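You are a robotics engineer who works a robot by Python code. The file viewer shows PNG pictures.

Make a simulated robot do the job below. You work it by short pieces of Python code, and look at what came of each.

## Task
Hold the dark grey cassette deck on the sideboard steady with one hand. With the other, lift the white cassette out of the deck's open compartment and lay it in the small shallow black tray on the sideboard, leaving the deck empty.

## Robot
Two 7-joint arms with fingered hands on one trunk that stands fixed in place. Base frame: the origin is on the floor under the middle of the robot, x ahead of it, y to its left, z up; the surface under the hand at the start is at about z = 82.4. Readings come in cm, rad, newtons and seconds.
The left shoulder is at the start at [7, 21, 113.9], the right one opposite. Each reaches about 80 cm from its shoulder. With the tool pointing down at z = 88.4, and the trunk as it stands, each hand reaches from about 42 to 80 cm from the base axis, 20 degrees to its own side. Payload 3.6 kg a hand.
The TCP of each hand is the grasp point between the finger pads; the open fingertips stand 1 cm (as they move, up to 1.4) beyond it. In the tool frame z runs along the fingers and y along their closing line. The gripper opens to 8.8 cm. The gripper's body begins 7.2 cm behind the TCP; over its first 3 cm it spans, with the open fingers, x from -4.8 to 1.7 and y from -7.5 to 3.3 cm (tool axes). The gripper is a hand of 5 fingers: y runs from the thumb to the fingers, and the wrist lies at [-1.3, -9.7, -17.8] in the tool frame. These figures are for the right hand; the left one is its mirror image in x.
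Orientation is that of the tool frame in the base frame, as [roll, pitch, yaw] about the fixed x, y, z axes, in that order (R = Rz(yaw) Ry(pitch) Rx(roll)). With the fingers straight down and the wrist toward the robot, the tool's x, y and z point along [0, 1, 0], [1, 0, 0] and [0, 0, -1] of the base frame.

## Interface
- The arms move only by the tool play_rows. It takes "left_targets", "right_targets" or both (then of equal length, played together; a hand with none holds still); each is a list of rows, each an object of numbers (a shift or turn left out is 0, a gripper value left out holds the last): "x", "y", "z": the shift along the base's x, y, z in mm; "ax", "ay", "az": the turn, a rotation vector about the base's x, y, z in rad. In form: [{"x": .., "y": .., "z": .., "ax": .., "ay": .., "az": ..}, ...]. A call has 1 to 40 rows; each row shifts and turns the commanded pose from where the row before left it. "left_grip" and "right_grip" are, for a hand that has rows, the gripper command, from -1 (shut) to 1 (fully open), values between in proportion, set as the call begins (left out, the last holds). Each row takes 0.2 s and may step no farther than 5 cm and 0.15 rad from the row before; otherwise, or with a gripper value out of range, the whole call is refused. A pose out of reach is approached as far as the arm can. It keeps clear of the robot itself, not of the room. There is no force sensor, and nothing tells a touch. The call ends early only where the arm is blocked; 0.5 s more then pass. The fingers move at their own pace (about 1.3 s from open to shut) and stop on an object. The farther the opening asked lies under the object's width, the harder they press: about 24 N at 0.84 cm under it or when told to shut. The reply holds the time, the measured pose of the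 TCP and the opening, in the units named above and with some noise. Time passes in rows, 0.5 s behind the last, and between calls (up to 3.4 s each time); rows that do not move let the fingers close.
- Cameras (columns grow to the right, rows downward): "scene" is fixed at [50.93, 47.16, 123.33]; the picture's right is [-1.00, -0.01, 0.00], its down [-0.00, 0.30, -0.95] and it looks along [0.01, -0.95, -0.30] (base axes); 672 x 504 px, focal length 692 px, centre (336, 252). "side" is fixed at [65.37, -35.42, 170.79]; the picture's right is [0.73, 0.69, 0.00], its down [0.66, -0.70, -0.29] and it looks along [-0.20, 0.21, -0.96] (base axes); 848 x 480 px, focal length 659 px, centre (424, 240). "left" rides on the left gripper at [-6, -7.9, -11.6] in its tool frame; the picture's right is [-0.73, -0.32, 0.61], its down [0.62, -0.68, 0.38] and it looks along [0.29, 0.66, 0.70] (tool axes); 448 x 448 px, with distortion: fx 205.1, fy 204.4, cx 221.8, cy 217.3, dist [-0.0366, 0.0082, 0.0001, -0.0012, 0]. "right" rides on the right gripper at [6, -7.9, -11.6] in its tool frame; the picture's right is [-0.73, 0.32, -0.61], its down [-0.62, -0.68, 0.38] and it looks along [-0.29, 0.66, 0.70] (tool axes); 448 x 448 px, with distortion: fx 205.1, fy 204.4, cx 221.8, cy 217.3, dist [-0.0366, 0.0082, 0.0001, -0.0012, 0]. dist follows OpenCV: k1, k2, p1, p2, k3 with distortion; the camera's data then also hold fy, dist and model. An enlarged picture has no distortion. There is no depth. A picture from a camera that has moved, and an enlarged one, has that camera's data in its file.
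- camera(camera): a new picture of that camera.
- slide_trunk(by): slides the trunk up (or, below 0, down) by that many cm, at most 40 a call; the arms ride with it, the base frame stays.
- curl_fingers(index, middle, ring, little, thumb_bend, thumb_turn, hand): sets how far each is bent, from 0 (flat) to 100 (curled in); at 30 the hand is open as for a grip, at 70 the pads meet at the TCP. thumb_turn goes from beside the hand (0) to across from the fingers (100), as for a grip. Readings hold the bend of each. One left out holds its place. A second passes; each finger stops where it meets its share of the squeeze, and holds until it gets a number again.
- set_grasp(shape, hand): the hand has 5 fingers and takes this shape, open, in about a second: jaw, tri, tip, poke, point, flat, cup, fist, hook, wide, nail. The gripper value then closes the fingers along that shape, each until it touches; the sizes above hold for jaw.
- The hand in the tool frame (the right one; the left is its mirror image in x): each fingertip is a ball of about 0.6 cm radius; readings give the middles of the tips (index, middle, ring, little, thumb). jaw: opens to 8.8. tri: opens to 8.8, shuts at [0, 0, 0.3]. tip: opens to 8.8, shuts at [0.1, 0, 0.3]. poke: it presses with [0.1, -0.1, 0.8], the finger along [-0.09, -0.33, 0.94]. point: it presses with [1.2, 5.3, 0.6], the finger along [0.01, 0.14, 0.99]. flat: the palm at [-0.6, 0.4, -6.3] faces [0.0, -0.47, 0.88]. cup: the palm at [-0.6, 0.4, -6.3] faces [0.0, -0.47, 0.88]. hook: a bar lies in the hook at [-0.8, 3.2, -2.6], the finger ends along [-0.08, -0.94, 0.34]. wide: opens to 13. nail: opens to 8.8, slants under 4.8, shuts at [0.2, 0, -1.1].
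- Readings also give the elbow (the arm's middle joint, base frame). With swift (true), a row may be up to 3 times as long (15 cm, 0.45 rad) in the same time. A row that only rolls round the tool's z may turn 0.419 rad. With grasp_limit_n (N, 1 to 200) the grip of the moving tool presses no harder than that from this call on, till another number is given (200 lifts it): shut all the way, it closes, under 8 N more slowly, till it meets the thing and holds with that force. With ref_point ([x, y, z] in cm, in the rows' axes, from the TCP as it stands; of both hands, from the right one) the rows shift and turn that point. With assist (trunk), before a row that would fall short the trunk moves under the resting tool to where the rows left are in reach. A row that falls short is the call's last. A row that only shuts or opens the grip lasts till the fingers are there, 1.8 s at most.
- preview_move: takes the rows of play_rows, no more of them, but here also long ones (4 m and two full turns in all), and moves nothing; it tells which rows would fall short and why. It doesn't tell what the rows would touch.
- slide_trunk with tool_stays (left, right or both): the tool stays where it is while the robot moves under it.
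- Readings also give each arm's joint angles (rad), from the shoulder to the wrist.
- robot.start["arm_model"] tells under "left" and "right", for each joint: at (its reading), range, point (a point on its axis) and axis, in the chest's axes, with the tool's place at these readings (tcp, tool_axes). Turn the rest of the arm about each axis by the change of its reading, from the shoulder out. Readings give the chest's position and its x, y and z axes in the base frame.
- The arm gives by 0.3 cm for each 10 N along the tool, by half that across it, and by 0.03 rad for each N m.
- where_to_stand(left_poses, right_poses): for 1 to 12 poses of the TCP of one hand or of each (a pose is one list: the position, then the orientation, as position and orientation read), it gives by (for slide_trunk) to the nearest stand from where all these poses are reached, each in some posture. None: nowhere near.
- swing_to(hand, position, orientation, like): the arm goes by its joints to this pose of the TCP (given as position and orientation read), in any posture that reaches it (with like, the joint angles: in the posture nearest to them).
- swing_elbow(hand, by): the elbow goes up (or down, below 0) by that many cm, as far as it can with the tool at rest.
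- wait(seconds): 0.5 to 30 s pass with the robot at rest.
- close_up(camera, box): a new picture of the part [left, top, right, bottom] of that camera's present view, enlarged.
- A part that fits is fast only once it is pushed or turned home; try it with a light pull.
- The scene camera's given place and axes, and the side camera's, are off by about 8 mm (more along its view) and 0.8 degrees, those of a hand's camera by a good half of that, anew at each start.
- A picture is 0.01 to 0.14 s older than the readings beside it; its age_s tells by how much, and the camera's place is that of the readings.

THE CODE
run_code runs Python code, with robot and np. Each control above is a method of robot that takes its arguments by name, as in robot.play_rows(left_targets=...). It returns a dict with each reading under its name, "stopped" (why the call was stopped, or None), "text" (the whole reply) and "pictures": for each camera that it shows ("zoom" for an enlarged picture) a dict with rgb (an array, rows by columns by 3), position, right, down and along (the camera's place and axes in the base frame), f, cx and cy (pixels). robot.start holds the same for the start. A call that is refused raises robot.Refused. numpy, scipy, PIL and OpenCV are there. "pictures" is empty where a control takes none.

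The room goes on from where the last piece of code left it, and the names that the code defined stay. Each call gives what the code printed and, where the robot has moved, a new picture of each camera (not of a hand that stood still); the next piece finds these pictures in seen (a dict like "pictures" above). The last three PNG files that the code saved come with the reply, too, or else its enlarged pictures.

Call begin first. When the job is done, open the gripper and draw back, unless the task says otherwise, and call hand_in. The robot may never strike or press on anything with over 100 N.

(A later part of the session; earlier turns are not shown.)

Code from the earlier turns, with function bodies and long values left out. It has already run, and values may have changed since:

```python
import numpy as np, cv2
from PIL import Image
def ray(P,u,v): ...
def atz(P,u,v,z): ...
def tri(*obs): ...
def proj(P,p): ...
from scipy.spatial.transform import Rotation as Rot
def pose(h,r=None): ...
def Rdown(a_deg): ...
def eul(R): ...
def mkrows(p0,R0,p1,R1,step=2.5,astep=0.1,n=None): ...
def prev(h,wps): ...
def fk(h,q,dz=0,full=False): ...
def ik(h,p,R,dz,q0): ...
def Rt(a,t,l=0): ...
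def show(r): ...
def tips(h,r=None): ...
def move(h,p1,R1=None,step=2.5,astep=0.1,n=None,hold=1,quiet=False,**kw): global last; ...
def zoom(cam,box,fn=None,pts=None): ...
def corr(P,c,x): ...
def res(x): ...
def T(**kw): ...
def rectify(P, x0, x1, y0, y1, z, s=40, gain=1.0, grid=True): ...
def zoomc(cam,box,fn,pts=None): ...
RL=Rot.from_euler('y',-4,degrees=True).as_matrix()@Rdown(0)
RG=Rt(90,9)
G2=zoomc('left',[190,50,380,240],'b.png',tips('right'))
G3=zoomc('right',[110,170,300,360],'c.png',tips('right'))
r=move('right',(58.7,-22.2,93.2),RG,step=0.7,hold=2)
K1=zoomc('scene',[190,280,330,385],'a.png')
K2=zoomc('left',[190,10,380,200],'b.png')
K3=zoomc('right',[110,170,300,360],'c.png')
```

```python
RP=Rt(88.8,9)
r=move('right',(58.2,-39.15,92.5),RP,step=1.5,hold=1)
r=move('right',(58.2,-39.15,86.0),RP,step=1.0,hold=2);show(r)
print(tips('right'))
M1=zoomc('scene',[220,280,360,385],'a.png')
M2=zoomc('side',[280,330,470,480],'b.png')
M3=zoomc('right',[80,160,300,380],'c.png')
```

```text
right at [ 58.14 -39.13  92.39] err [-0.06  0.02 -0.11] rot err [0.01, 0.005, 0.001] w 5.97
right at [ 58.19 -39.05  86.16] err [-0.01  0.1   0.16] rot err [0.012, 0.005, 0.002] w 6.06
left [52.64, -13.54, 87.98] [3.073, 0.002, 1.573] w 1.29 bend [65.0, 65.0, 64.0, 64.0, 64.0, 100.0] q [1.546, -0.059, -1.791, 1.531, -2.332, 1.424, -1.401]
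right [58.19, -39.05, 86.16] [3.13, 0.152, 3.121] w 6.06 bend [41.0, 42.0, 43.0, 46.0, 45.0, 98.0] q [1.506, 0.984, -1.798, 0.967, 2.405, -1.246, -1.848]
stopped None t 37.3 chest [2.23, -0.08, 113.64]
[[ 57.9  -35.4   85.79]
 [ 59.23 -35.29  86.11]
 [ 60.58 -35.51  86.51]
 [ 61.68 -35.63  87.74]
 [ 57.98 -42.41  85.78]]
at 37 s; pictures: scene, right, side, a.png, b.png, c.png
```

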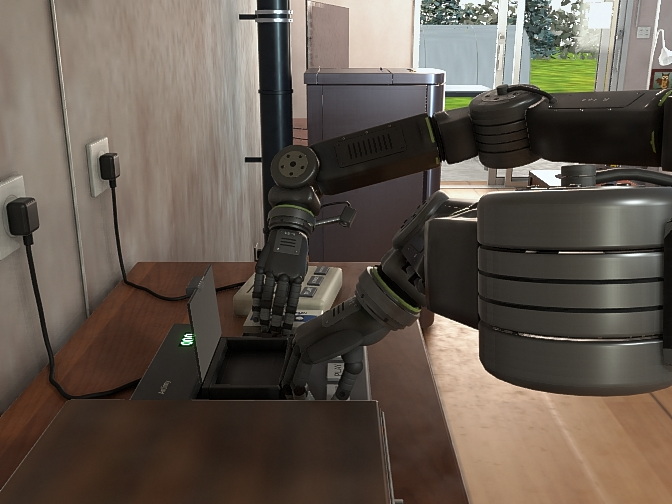

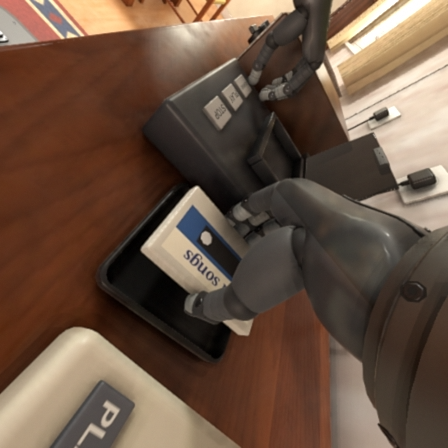

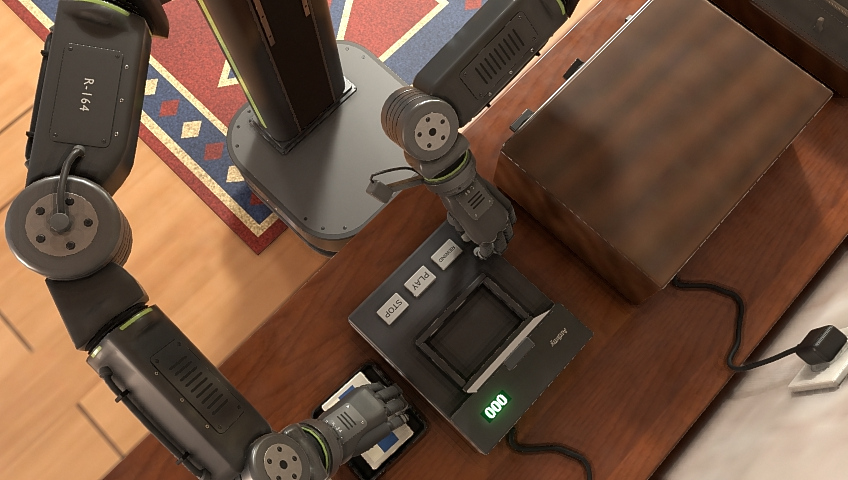

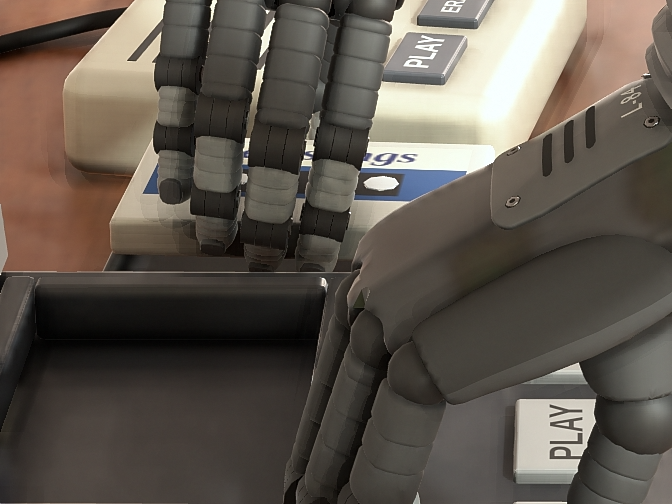

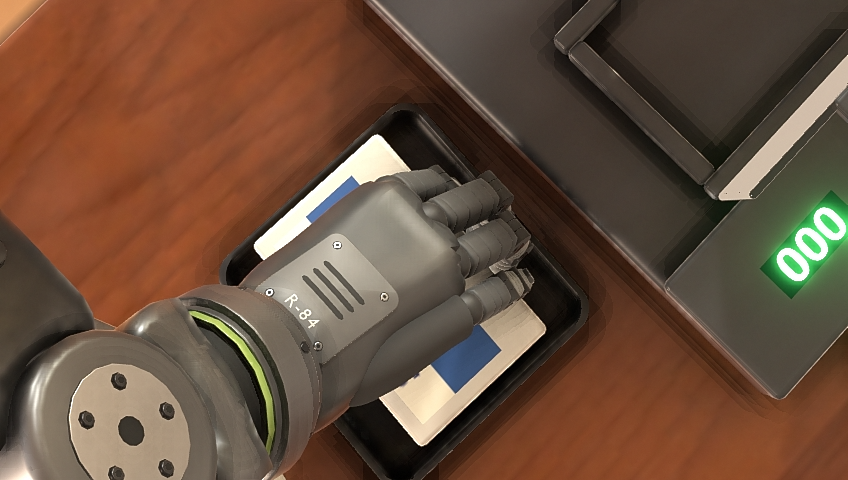

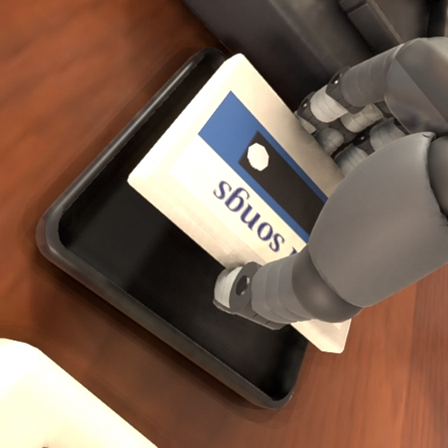

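```python
ca,sa=np.cos(np.radians(-3.4)),np.sin(np.radians(-3.4))
def intray(p): d=np.array(p[:2])-[58.45,-39.03];return np.array([ca*d[0]+sa*d[1],-sa*d[0]+ca*d[1]])
for n,uv in dict(NL=(378,132),NR=(252,247),FR=(423,448),FL=(548,327)).items():
    p=atz(M2,*uv,86.4);print(n,p,intray(p))
print(tri((M2,378,132),(M3,242,53)),tri((M2,252,247),(M3,128,181)),tri((M2,423,448),(M3,344,353)))
Image.fromarray(rectify(M2,51,66,-47,-31,86.4,gain=1)).save('a.png')
Image.fromarray(rectify(M2,51,66,-47,-31,83.7,gain=2)).save('b.png')
```

```text
NL [ 53.63 -35.37  86.4 ] [-5.03  3.36]
NR [ 53.23 -41.83  86.4 ] [-5.04 -3.11]
FR [ 63.22 -42.44  86.4 ] [ 4.96 -3.12]
FL [ 63.57 -36.03  86.4 ] [4.93 3.29]
(array([ 53.71, -35.41,  86.42]), [0.09, 0.09]) (array([ 53.2 , -41.88,  85.98]), [0.03, 0.03]) (array([ 63.18, -42.37,  86.35]), [0.09, 0.09])
at 37 s; pictures: a.png, b.png
```

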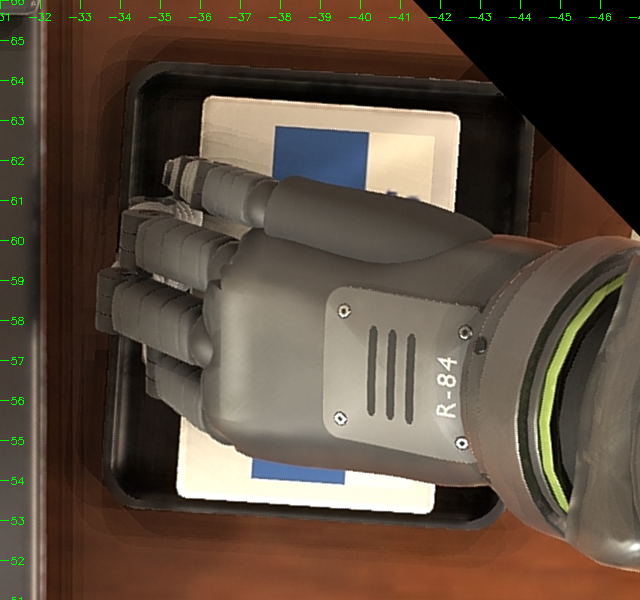

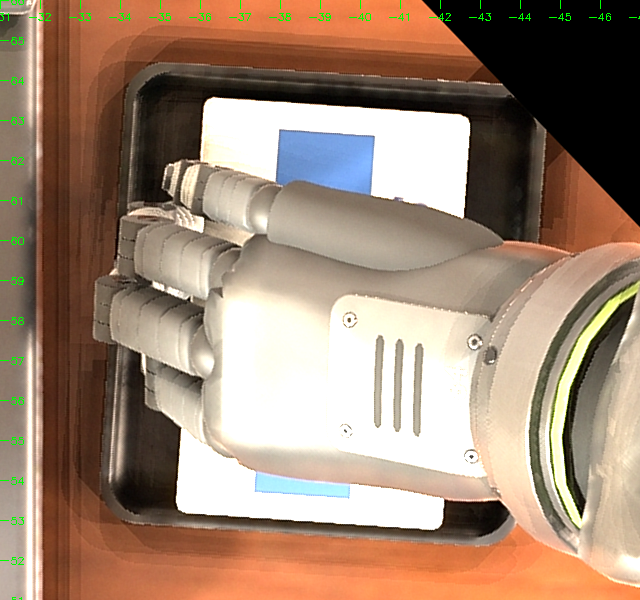

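```python
r=move('right',(58.25,-39.35,84.6),RP,step=0.5,hold=1)
for z in (84.2,83.95,83.75,83.6,83.45,83.3):
    r=move('right',(58.25,-39.35,z),RP,hold=1)
    zs=[r['right_position'][2]]
    r2=robot.wait(seconds=0.5);last=r2;zs.append(r2['right_position'][2])
    print('   ',z,zs,r2['right_bend'],r2['right_joint angles'])
    if np.mean(zs)-z>0.27: break
N2=zoomc('side',[280,330,470,480],'b.png')
N3=zoomc('right',[80,160,300,380],'c.png')
```

```text
right at [ 58.34 -39.1   84.51] err [ 0.09  0.25 -0.09] rot err [0.01, 0.005, 0.001] w 5.93
right at [ 58.29 -39.17  84.25] err [0.04 0.18 0.05] rot err [0.012, 0.005, 0.0] w 5.93
    84.2 [84.25, 84.24] [41.0, 42.0, 43.0, 46.0, 48.0, 99.0] [1.456, 0.96, -1.78, 0.92, 2.412, -1.236, -1.883]
right at [ 58.2  -39.21  83.85] err [-0.05  0.14 -0.1 ] rot err [0.012, 0.005, 0.0] w 5.88
    83.95 [83.85, 83.85] [42.0, 42.0, 43.0, 46.0, 46.0, 100.0] [1.449, 0.958, -1.778, 0.916, 2.414, -1.232, -1.887]
right at [ 58.44 -39.14  83.71] err [ 0.19  0.21 -0.04] rot err [0.015, 0.006, 0.004] w 5.9
    83.75 [83.71, 83.77] [41.0, 42.0, 43.0, 46.0, 47.0, 99.0] [1.443, 0.953, -1.775, 0.904, 2.414, -1.236, -1.892]
right at [ 58.24 -39.25  83.76] err [-0.01  0.1   0.16] rot err [0.011, 0.005, -0.002] w 5.85
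    83.6 [83.76, 83.76] [41.0, 42.0, 43.0, 46.0, 47.0, 99.0] [1.442, 0.953, -1.773, 0.901, 2.414, -1.237, -1.894]
right at [ 58.37 -39.45  83.76] err [ 0.12 -0.1   0.31] rot err [0.01, 0.004, -0.006] w 5.86
    83.45 [83.76, 83.75] [41.0, 42.0, 43.0, 46.0, 47.0, 99.0] [1.436, 0.949, -1.77, 0.887, 2.416, -1.241, -1.901]
at 45 s; pictures: scene, right, side, b.png, c.png
```

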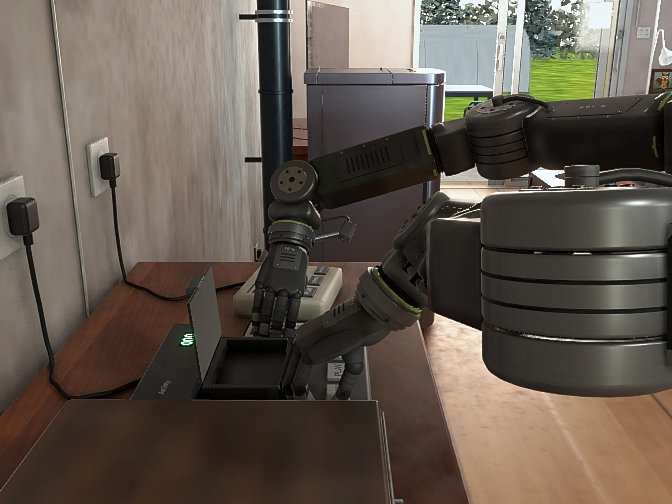

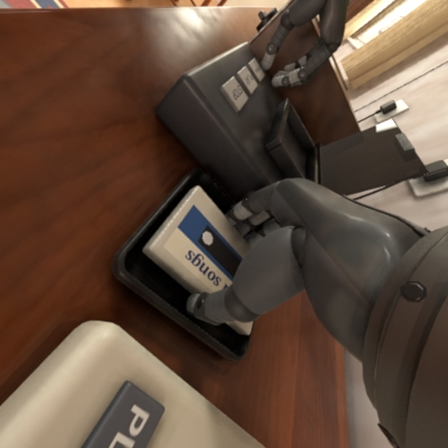

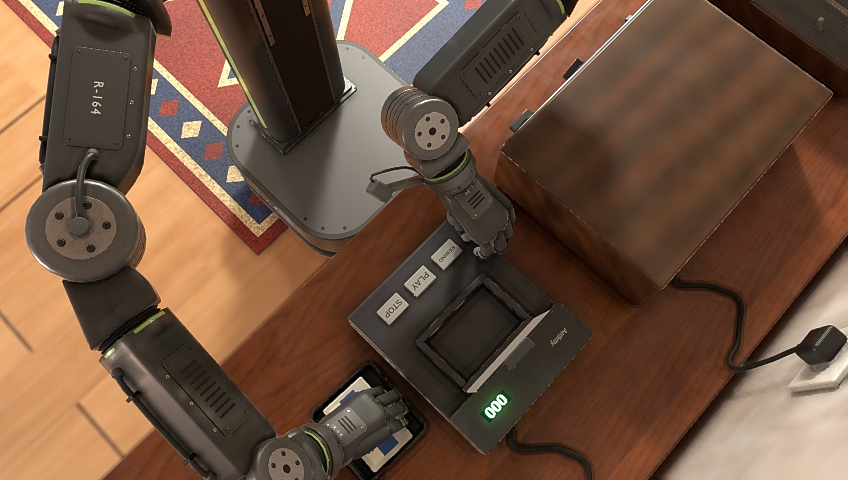

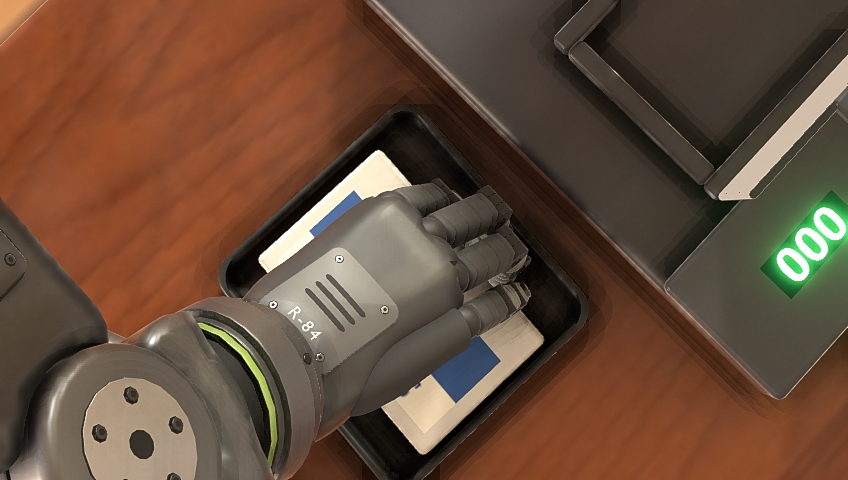

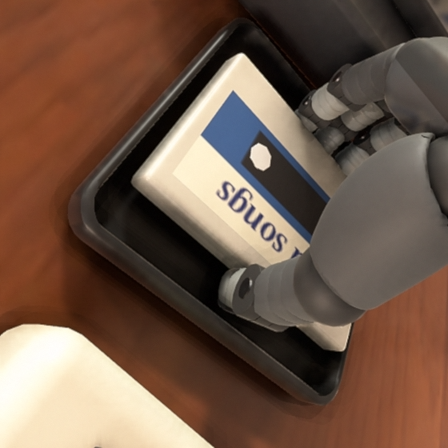

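```python
r=move('right',(58.25,-39.3,83.8),RP,hold=1)
r=move('right',(58.25,-39.3,83.8),RP,hold=5,right_grip=0.57);show(r)
print(r['right_fingertips'])
N2=zoomc('side',[280,330,470,480],'b.png')
N3=zoomc('right',[80,160,300,380],'c.png')
```

```text
right at [ 58.19 -39.18  83.79] err [-0.06  0.12 -0.01] rot err [0.01, 0.005, 0.006] w 5.82
right at [ 58.21 -39.18  83.77] err [-0.04  0.12 -0.03] rot err [0.011, 0.002, 0.005] w 7.05
left [52.65, -13.52, 87.96] [3.073, 0.002, 1.573] w 1.36 bend [65.0, 65.0, 64.0, 64.0, 64.0, 100.0] q [1.546, -0.059, -1.791, 1.531, -2.332, 1.424, -1.401]
right [58.21, -39.18, 83.77] [3.13, 0.155, 3.124] w 7.05 bend [39.0, 38.0, 38.0, 39.0, 38.0, 99.0] q [1.44, 0.958, -1.766, 0.913, 2.407, -1.237, -1.894]
stopped None t 48.6 chest [2.23, -0.02, 113.54]
[[0.54, 3.99, 0.37], [-0.98, 4.1, 0.28], [-2.31, 4.1, 0.04], [-3.61, 4.09, -1.27], [0.01, -4.16, 0.29]]
at 49 s; pictures: scene, right, side, b.png, c.png
```

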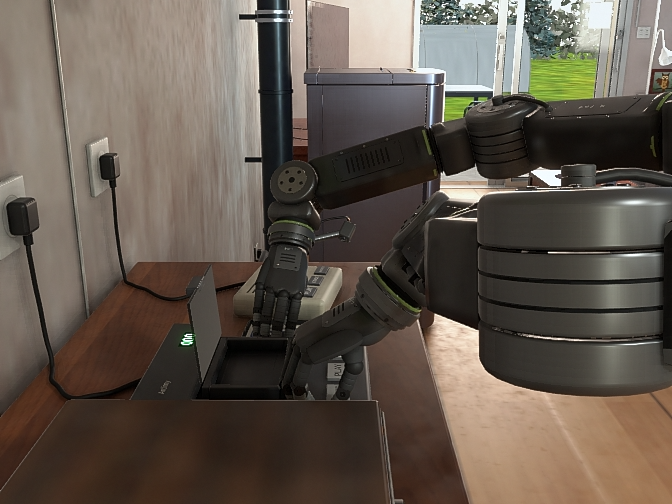

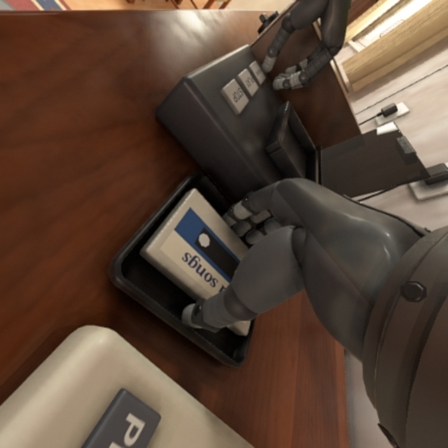

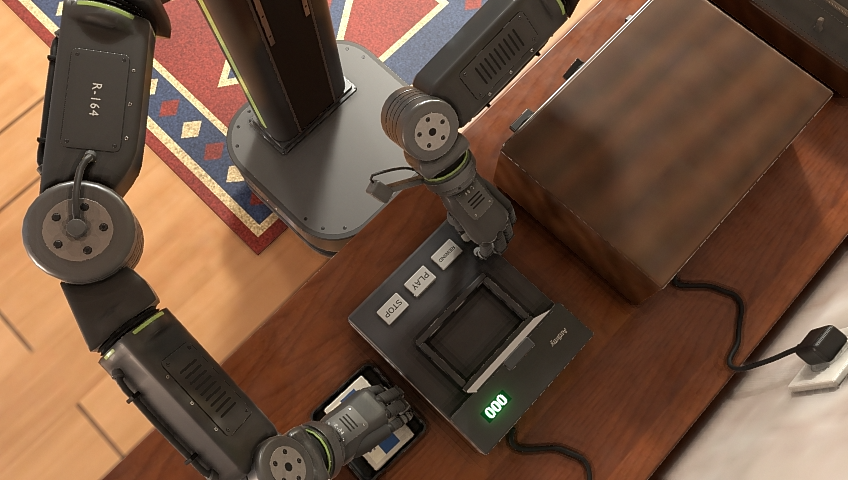

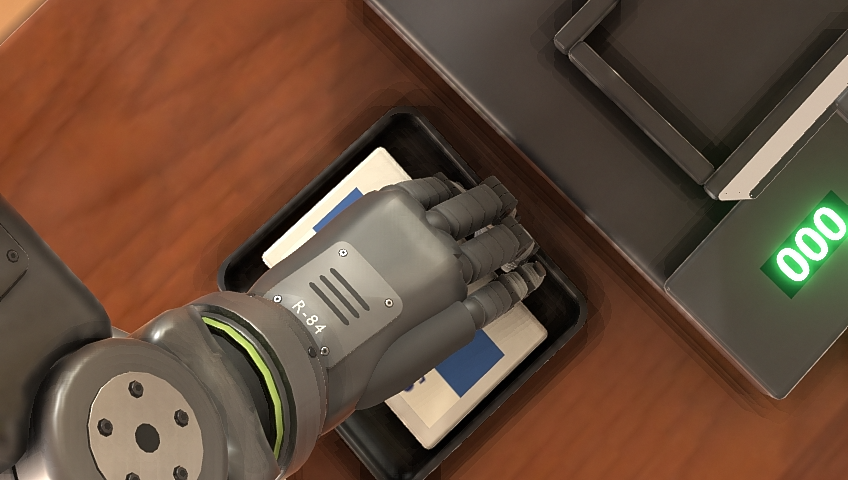

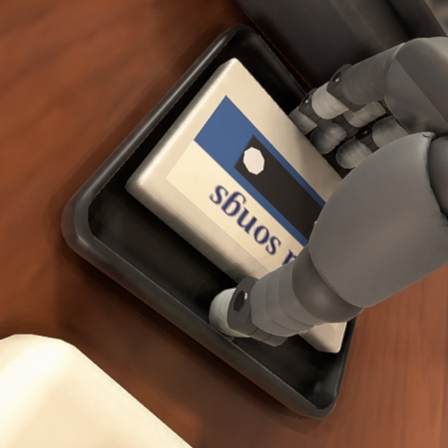

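```python
r=move('right',(58.25,-39.3,86.5),RP,step=0.5,hold=0)
r=move('right',(57.5,-39.3,93),RP,step=1.5,hold=0)
r=move('right',(50,-41,101),Rt(70,12),step=2,right_grip=1,grasp_limit_n=200);show(r)
O1=zoomc('scene',[220,280,360,385],'a.png')
O2=zoomc('side',[280,330,470,480],'b.png')
```

```text
right at [ 58.2  -39.24  86.52] err [-0.05  0.06  0.02] rot err [0.01, 0.002, 0.006] w 7.0
right at [ 57.67 -39.35  92.91] err [ 0.17 -0.05 -0.09] rot err [0.007, -0.0, 0.005] w 7.0
right at [ 50.03 -40.88 100.89] err [ 0.03  0.12 -0.11] rot err [0.012, -0.003, 0.007] w 8.5
left [52.64, -13.52, 87.94] [3.074, 0.0, 1.574] w 1.39 bend [65.0, 65.0, 64.0, 64.0, 63.0, 100.0] q [1.567, -0.056, -1.773, 1.539, -2.311, 1.436, -1.414]
right [50.03, -40.88, 100.89] [3.129, 0.208, 2.797] w 8.5 bend [32.0, 30.0, 30.0, 31.0, 33.0, 97.0] q [2.065, 1.445, -1.902, 1.62, 2.133, -1.234, -1.18]
stopped None t 54.7 chest [2.28, -0.25, 112.39]
at 55 s; pictures: scene, right, side, a.png, b.png
```

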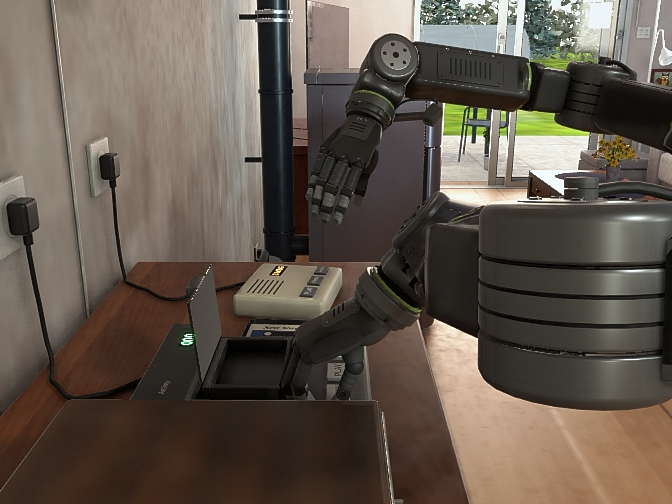

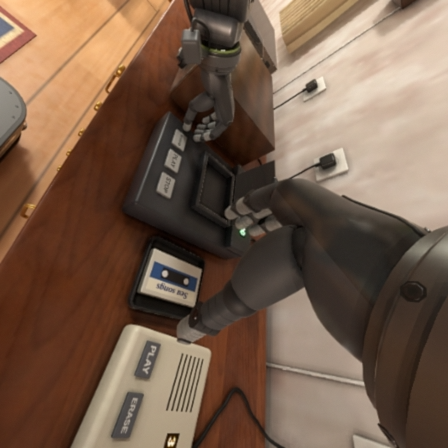

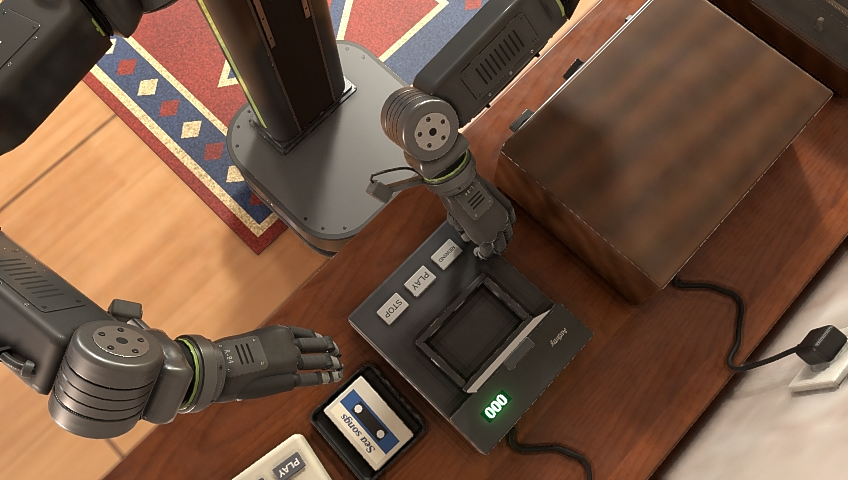

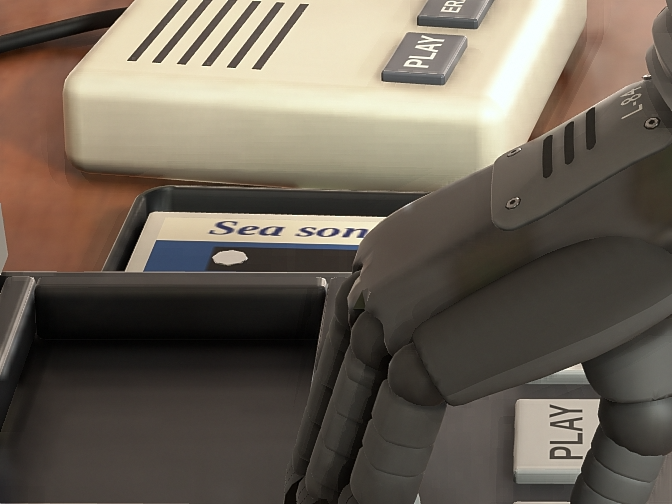

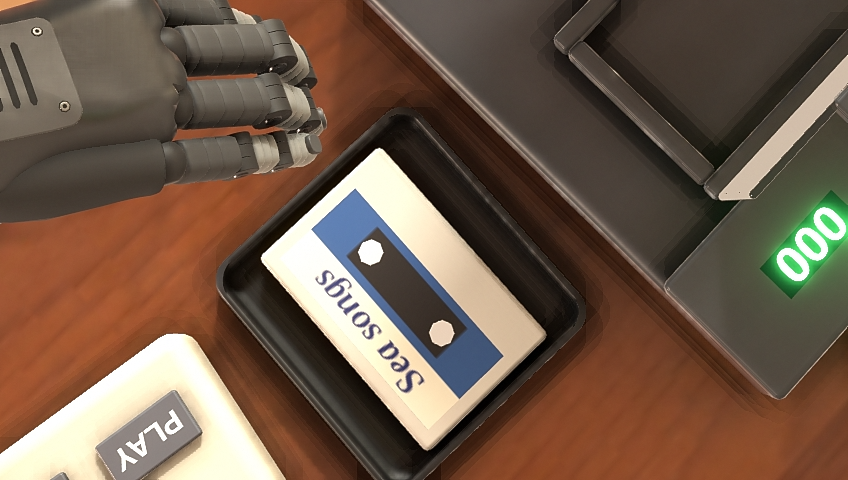

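```python
r=move('left',(52.8,-13.6,91),RL,step=0.8,hold=0)
r=move('left',(51.5,-12.5,101),Rot.from_euler('y',-10,degrees=True).as_matrix()@Rdown(-10),step=2,hold=0)
r=move('left',(47,-6,107),Rot.from_euler('y',-12,degrees=True).as_matrix()@Rdown(-15),step=2,left_grip=1,hold=4)
r=move('right',(45,-42,106),Rt(45,8),step=2,hold=2)
r=robot.wait(seconds=2);last=r;show(r)
F1=zoomc('side',[290,200,610,480],'a.png')
F2=zoomc('scene',[120,250,390,420],'b.png')
F3=zoomc('right',[40,120,260,340],'c.png')
```

```text
left at [ 52.32 -13.62  90.88] err [-0.48 -0.02 -0.12] rot err [-0.001, -0.002, 0.001] w 1.31
left at [ 51.34 -12.65 101.15] err [-0.16 -0.15  0.15] rot err [0.001, -0.001, -0.002] w 1.31
left at [ 46.75  -6.11 107.09] err [-0.25 -0.11  0.09] rot err [-0.002, -0.004, 0.0] w 8.24
right at [ 44.89 -41.91 106.12] err [-0.11  0.09  0.12] rot err [0.004, -0.003, 0.003] w 8.5
left [46.77, -6.12, 107.07] [2.935, -0.053, 1.315] w 8.24 bend [31.0, 30.0, 30.0, 33.0, 34.0, 98.0] q [2.248, 0.241, -1.857, 2.091, -1.95, 1.23, -1.428]
right [44.9, -41.95, 106.09] [3.133, 0.137, 2.358] w 8.5 bend [32.0, 30.0, 30.0, 31.0, 33.0, 97.0] q [2.176, 1.649, -1.805, 1.885, 1.864, -1.292, -0.572]
stopped None t 64.5 chest [2.29, -0.16, 114.21]
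at 64 s; pictures: scene, right, left, side, a.png, b.png, c.png
```

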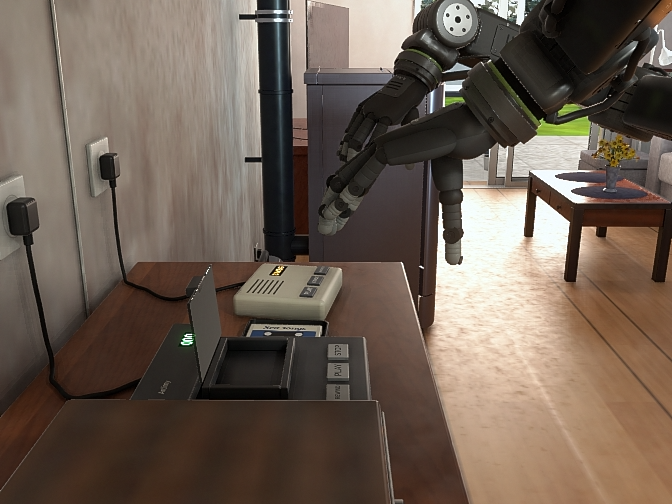

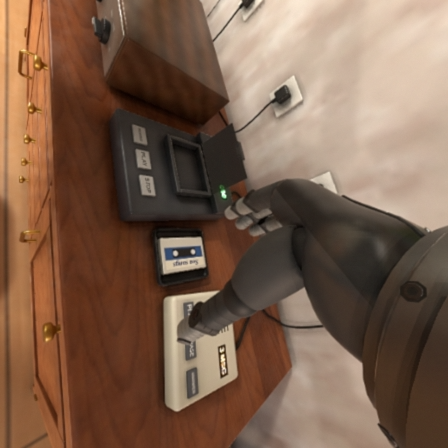

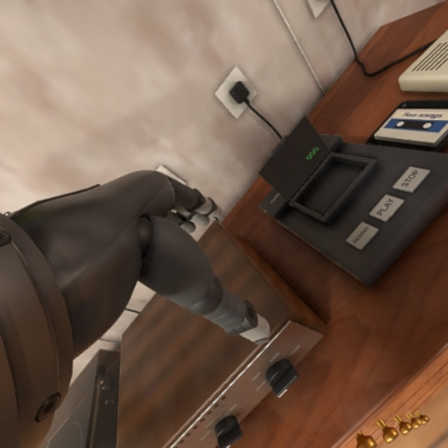

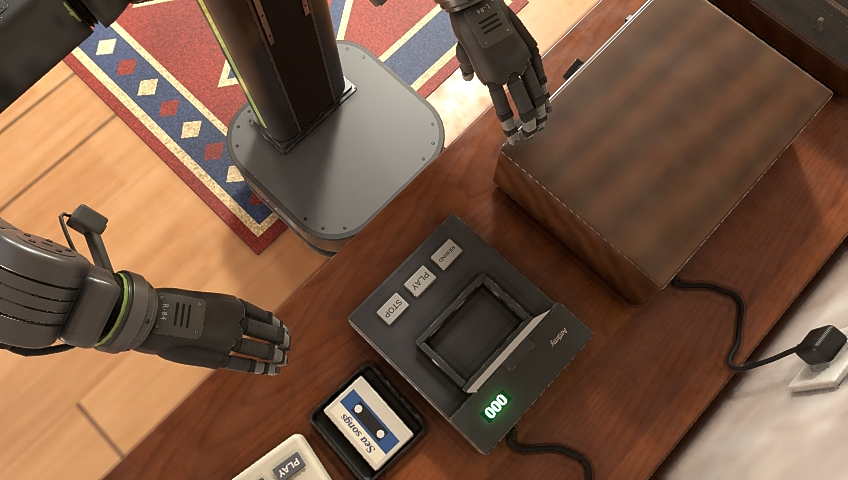

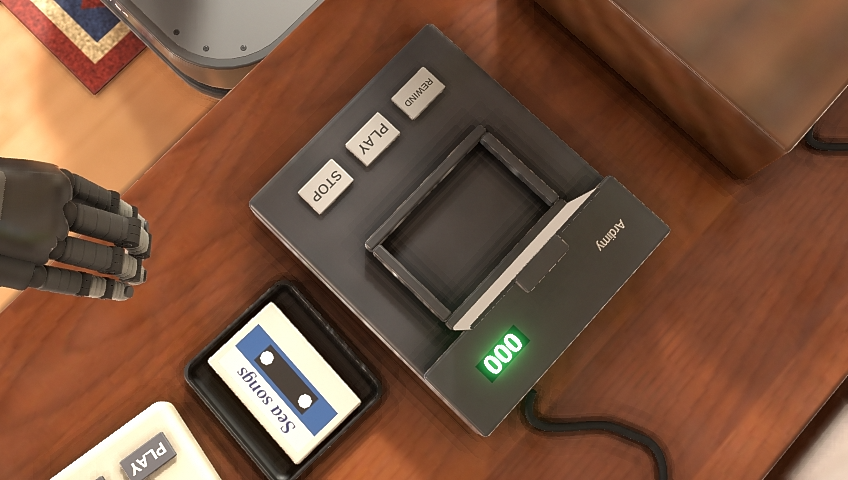

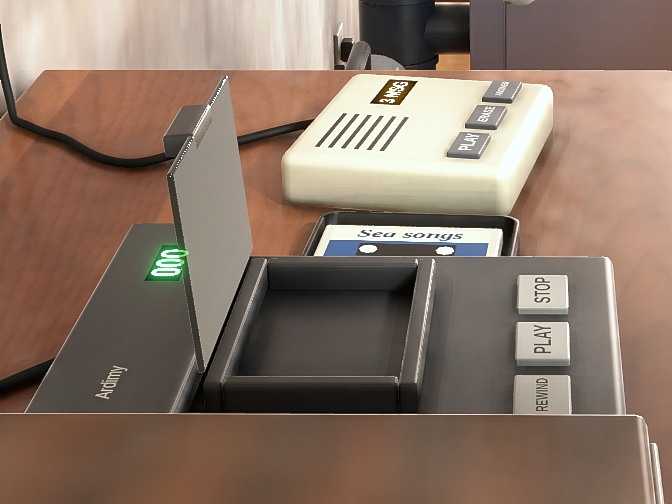

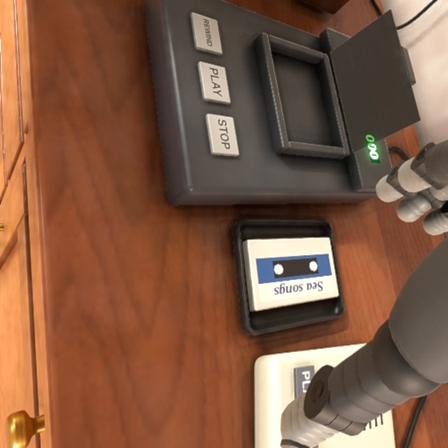

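Request:
hand_in()

```text
Handed in.
```

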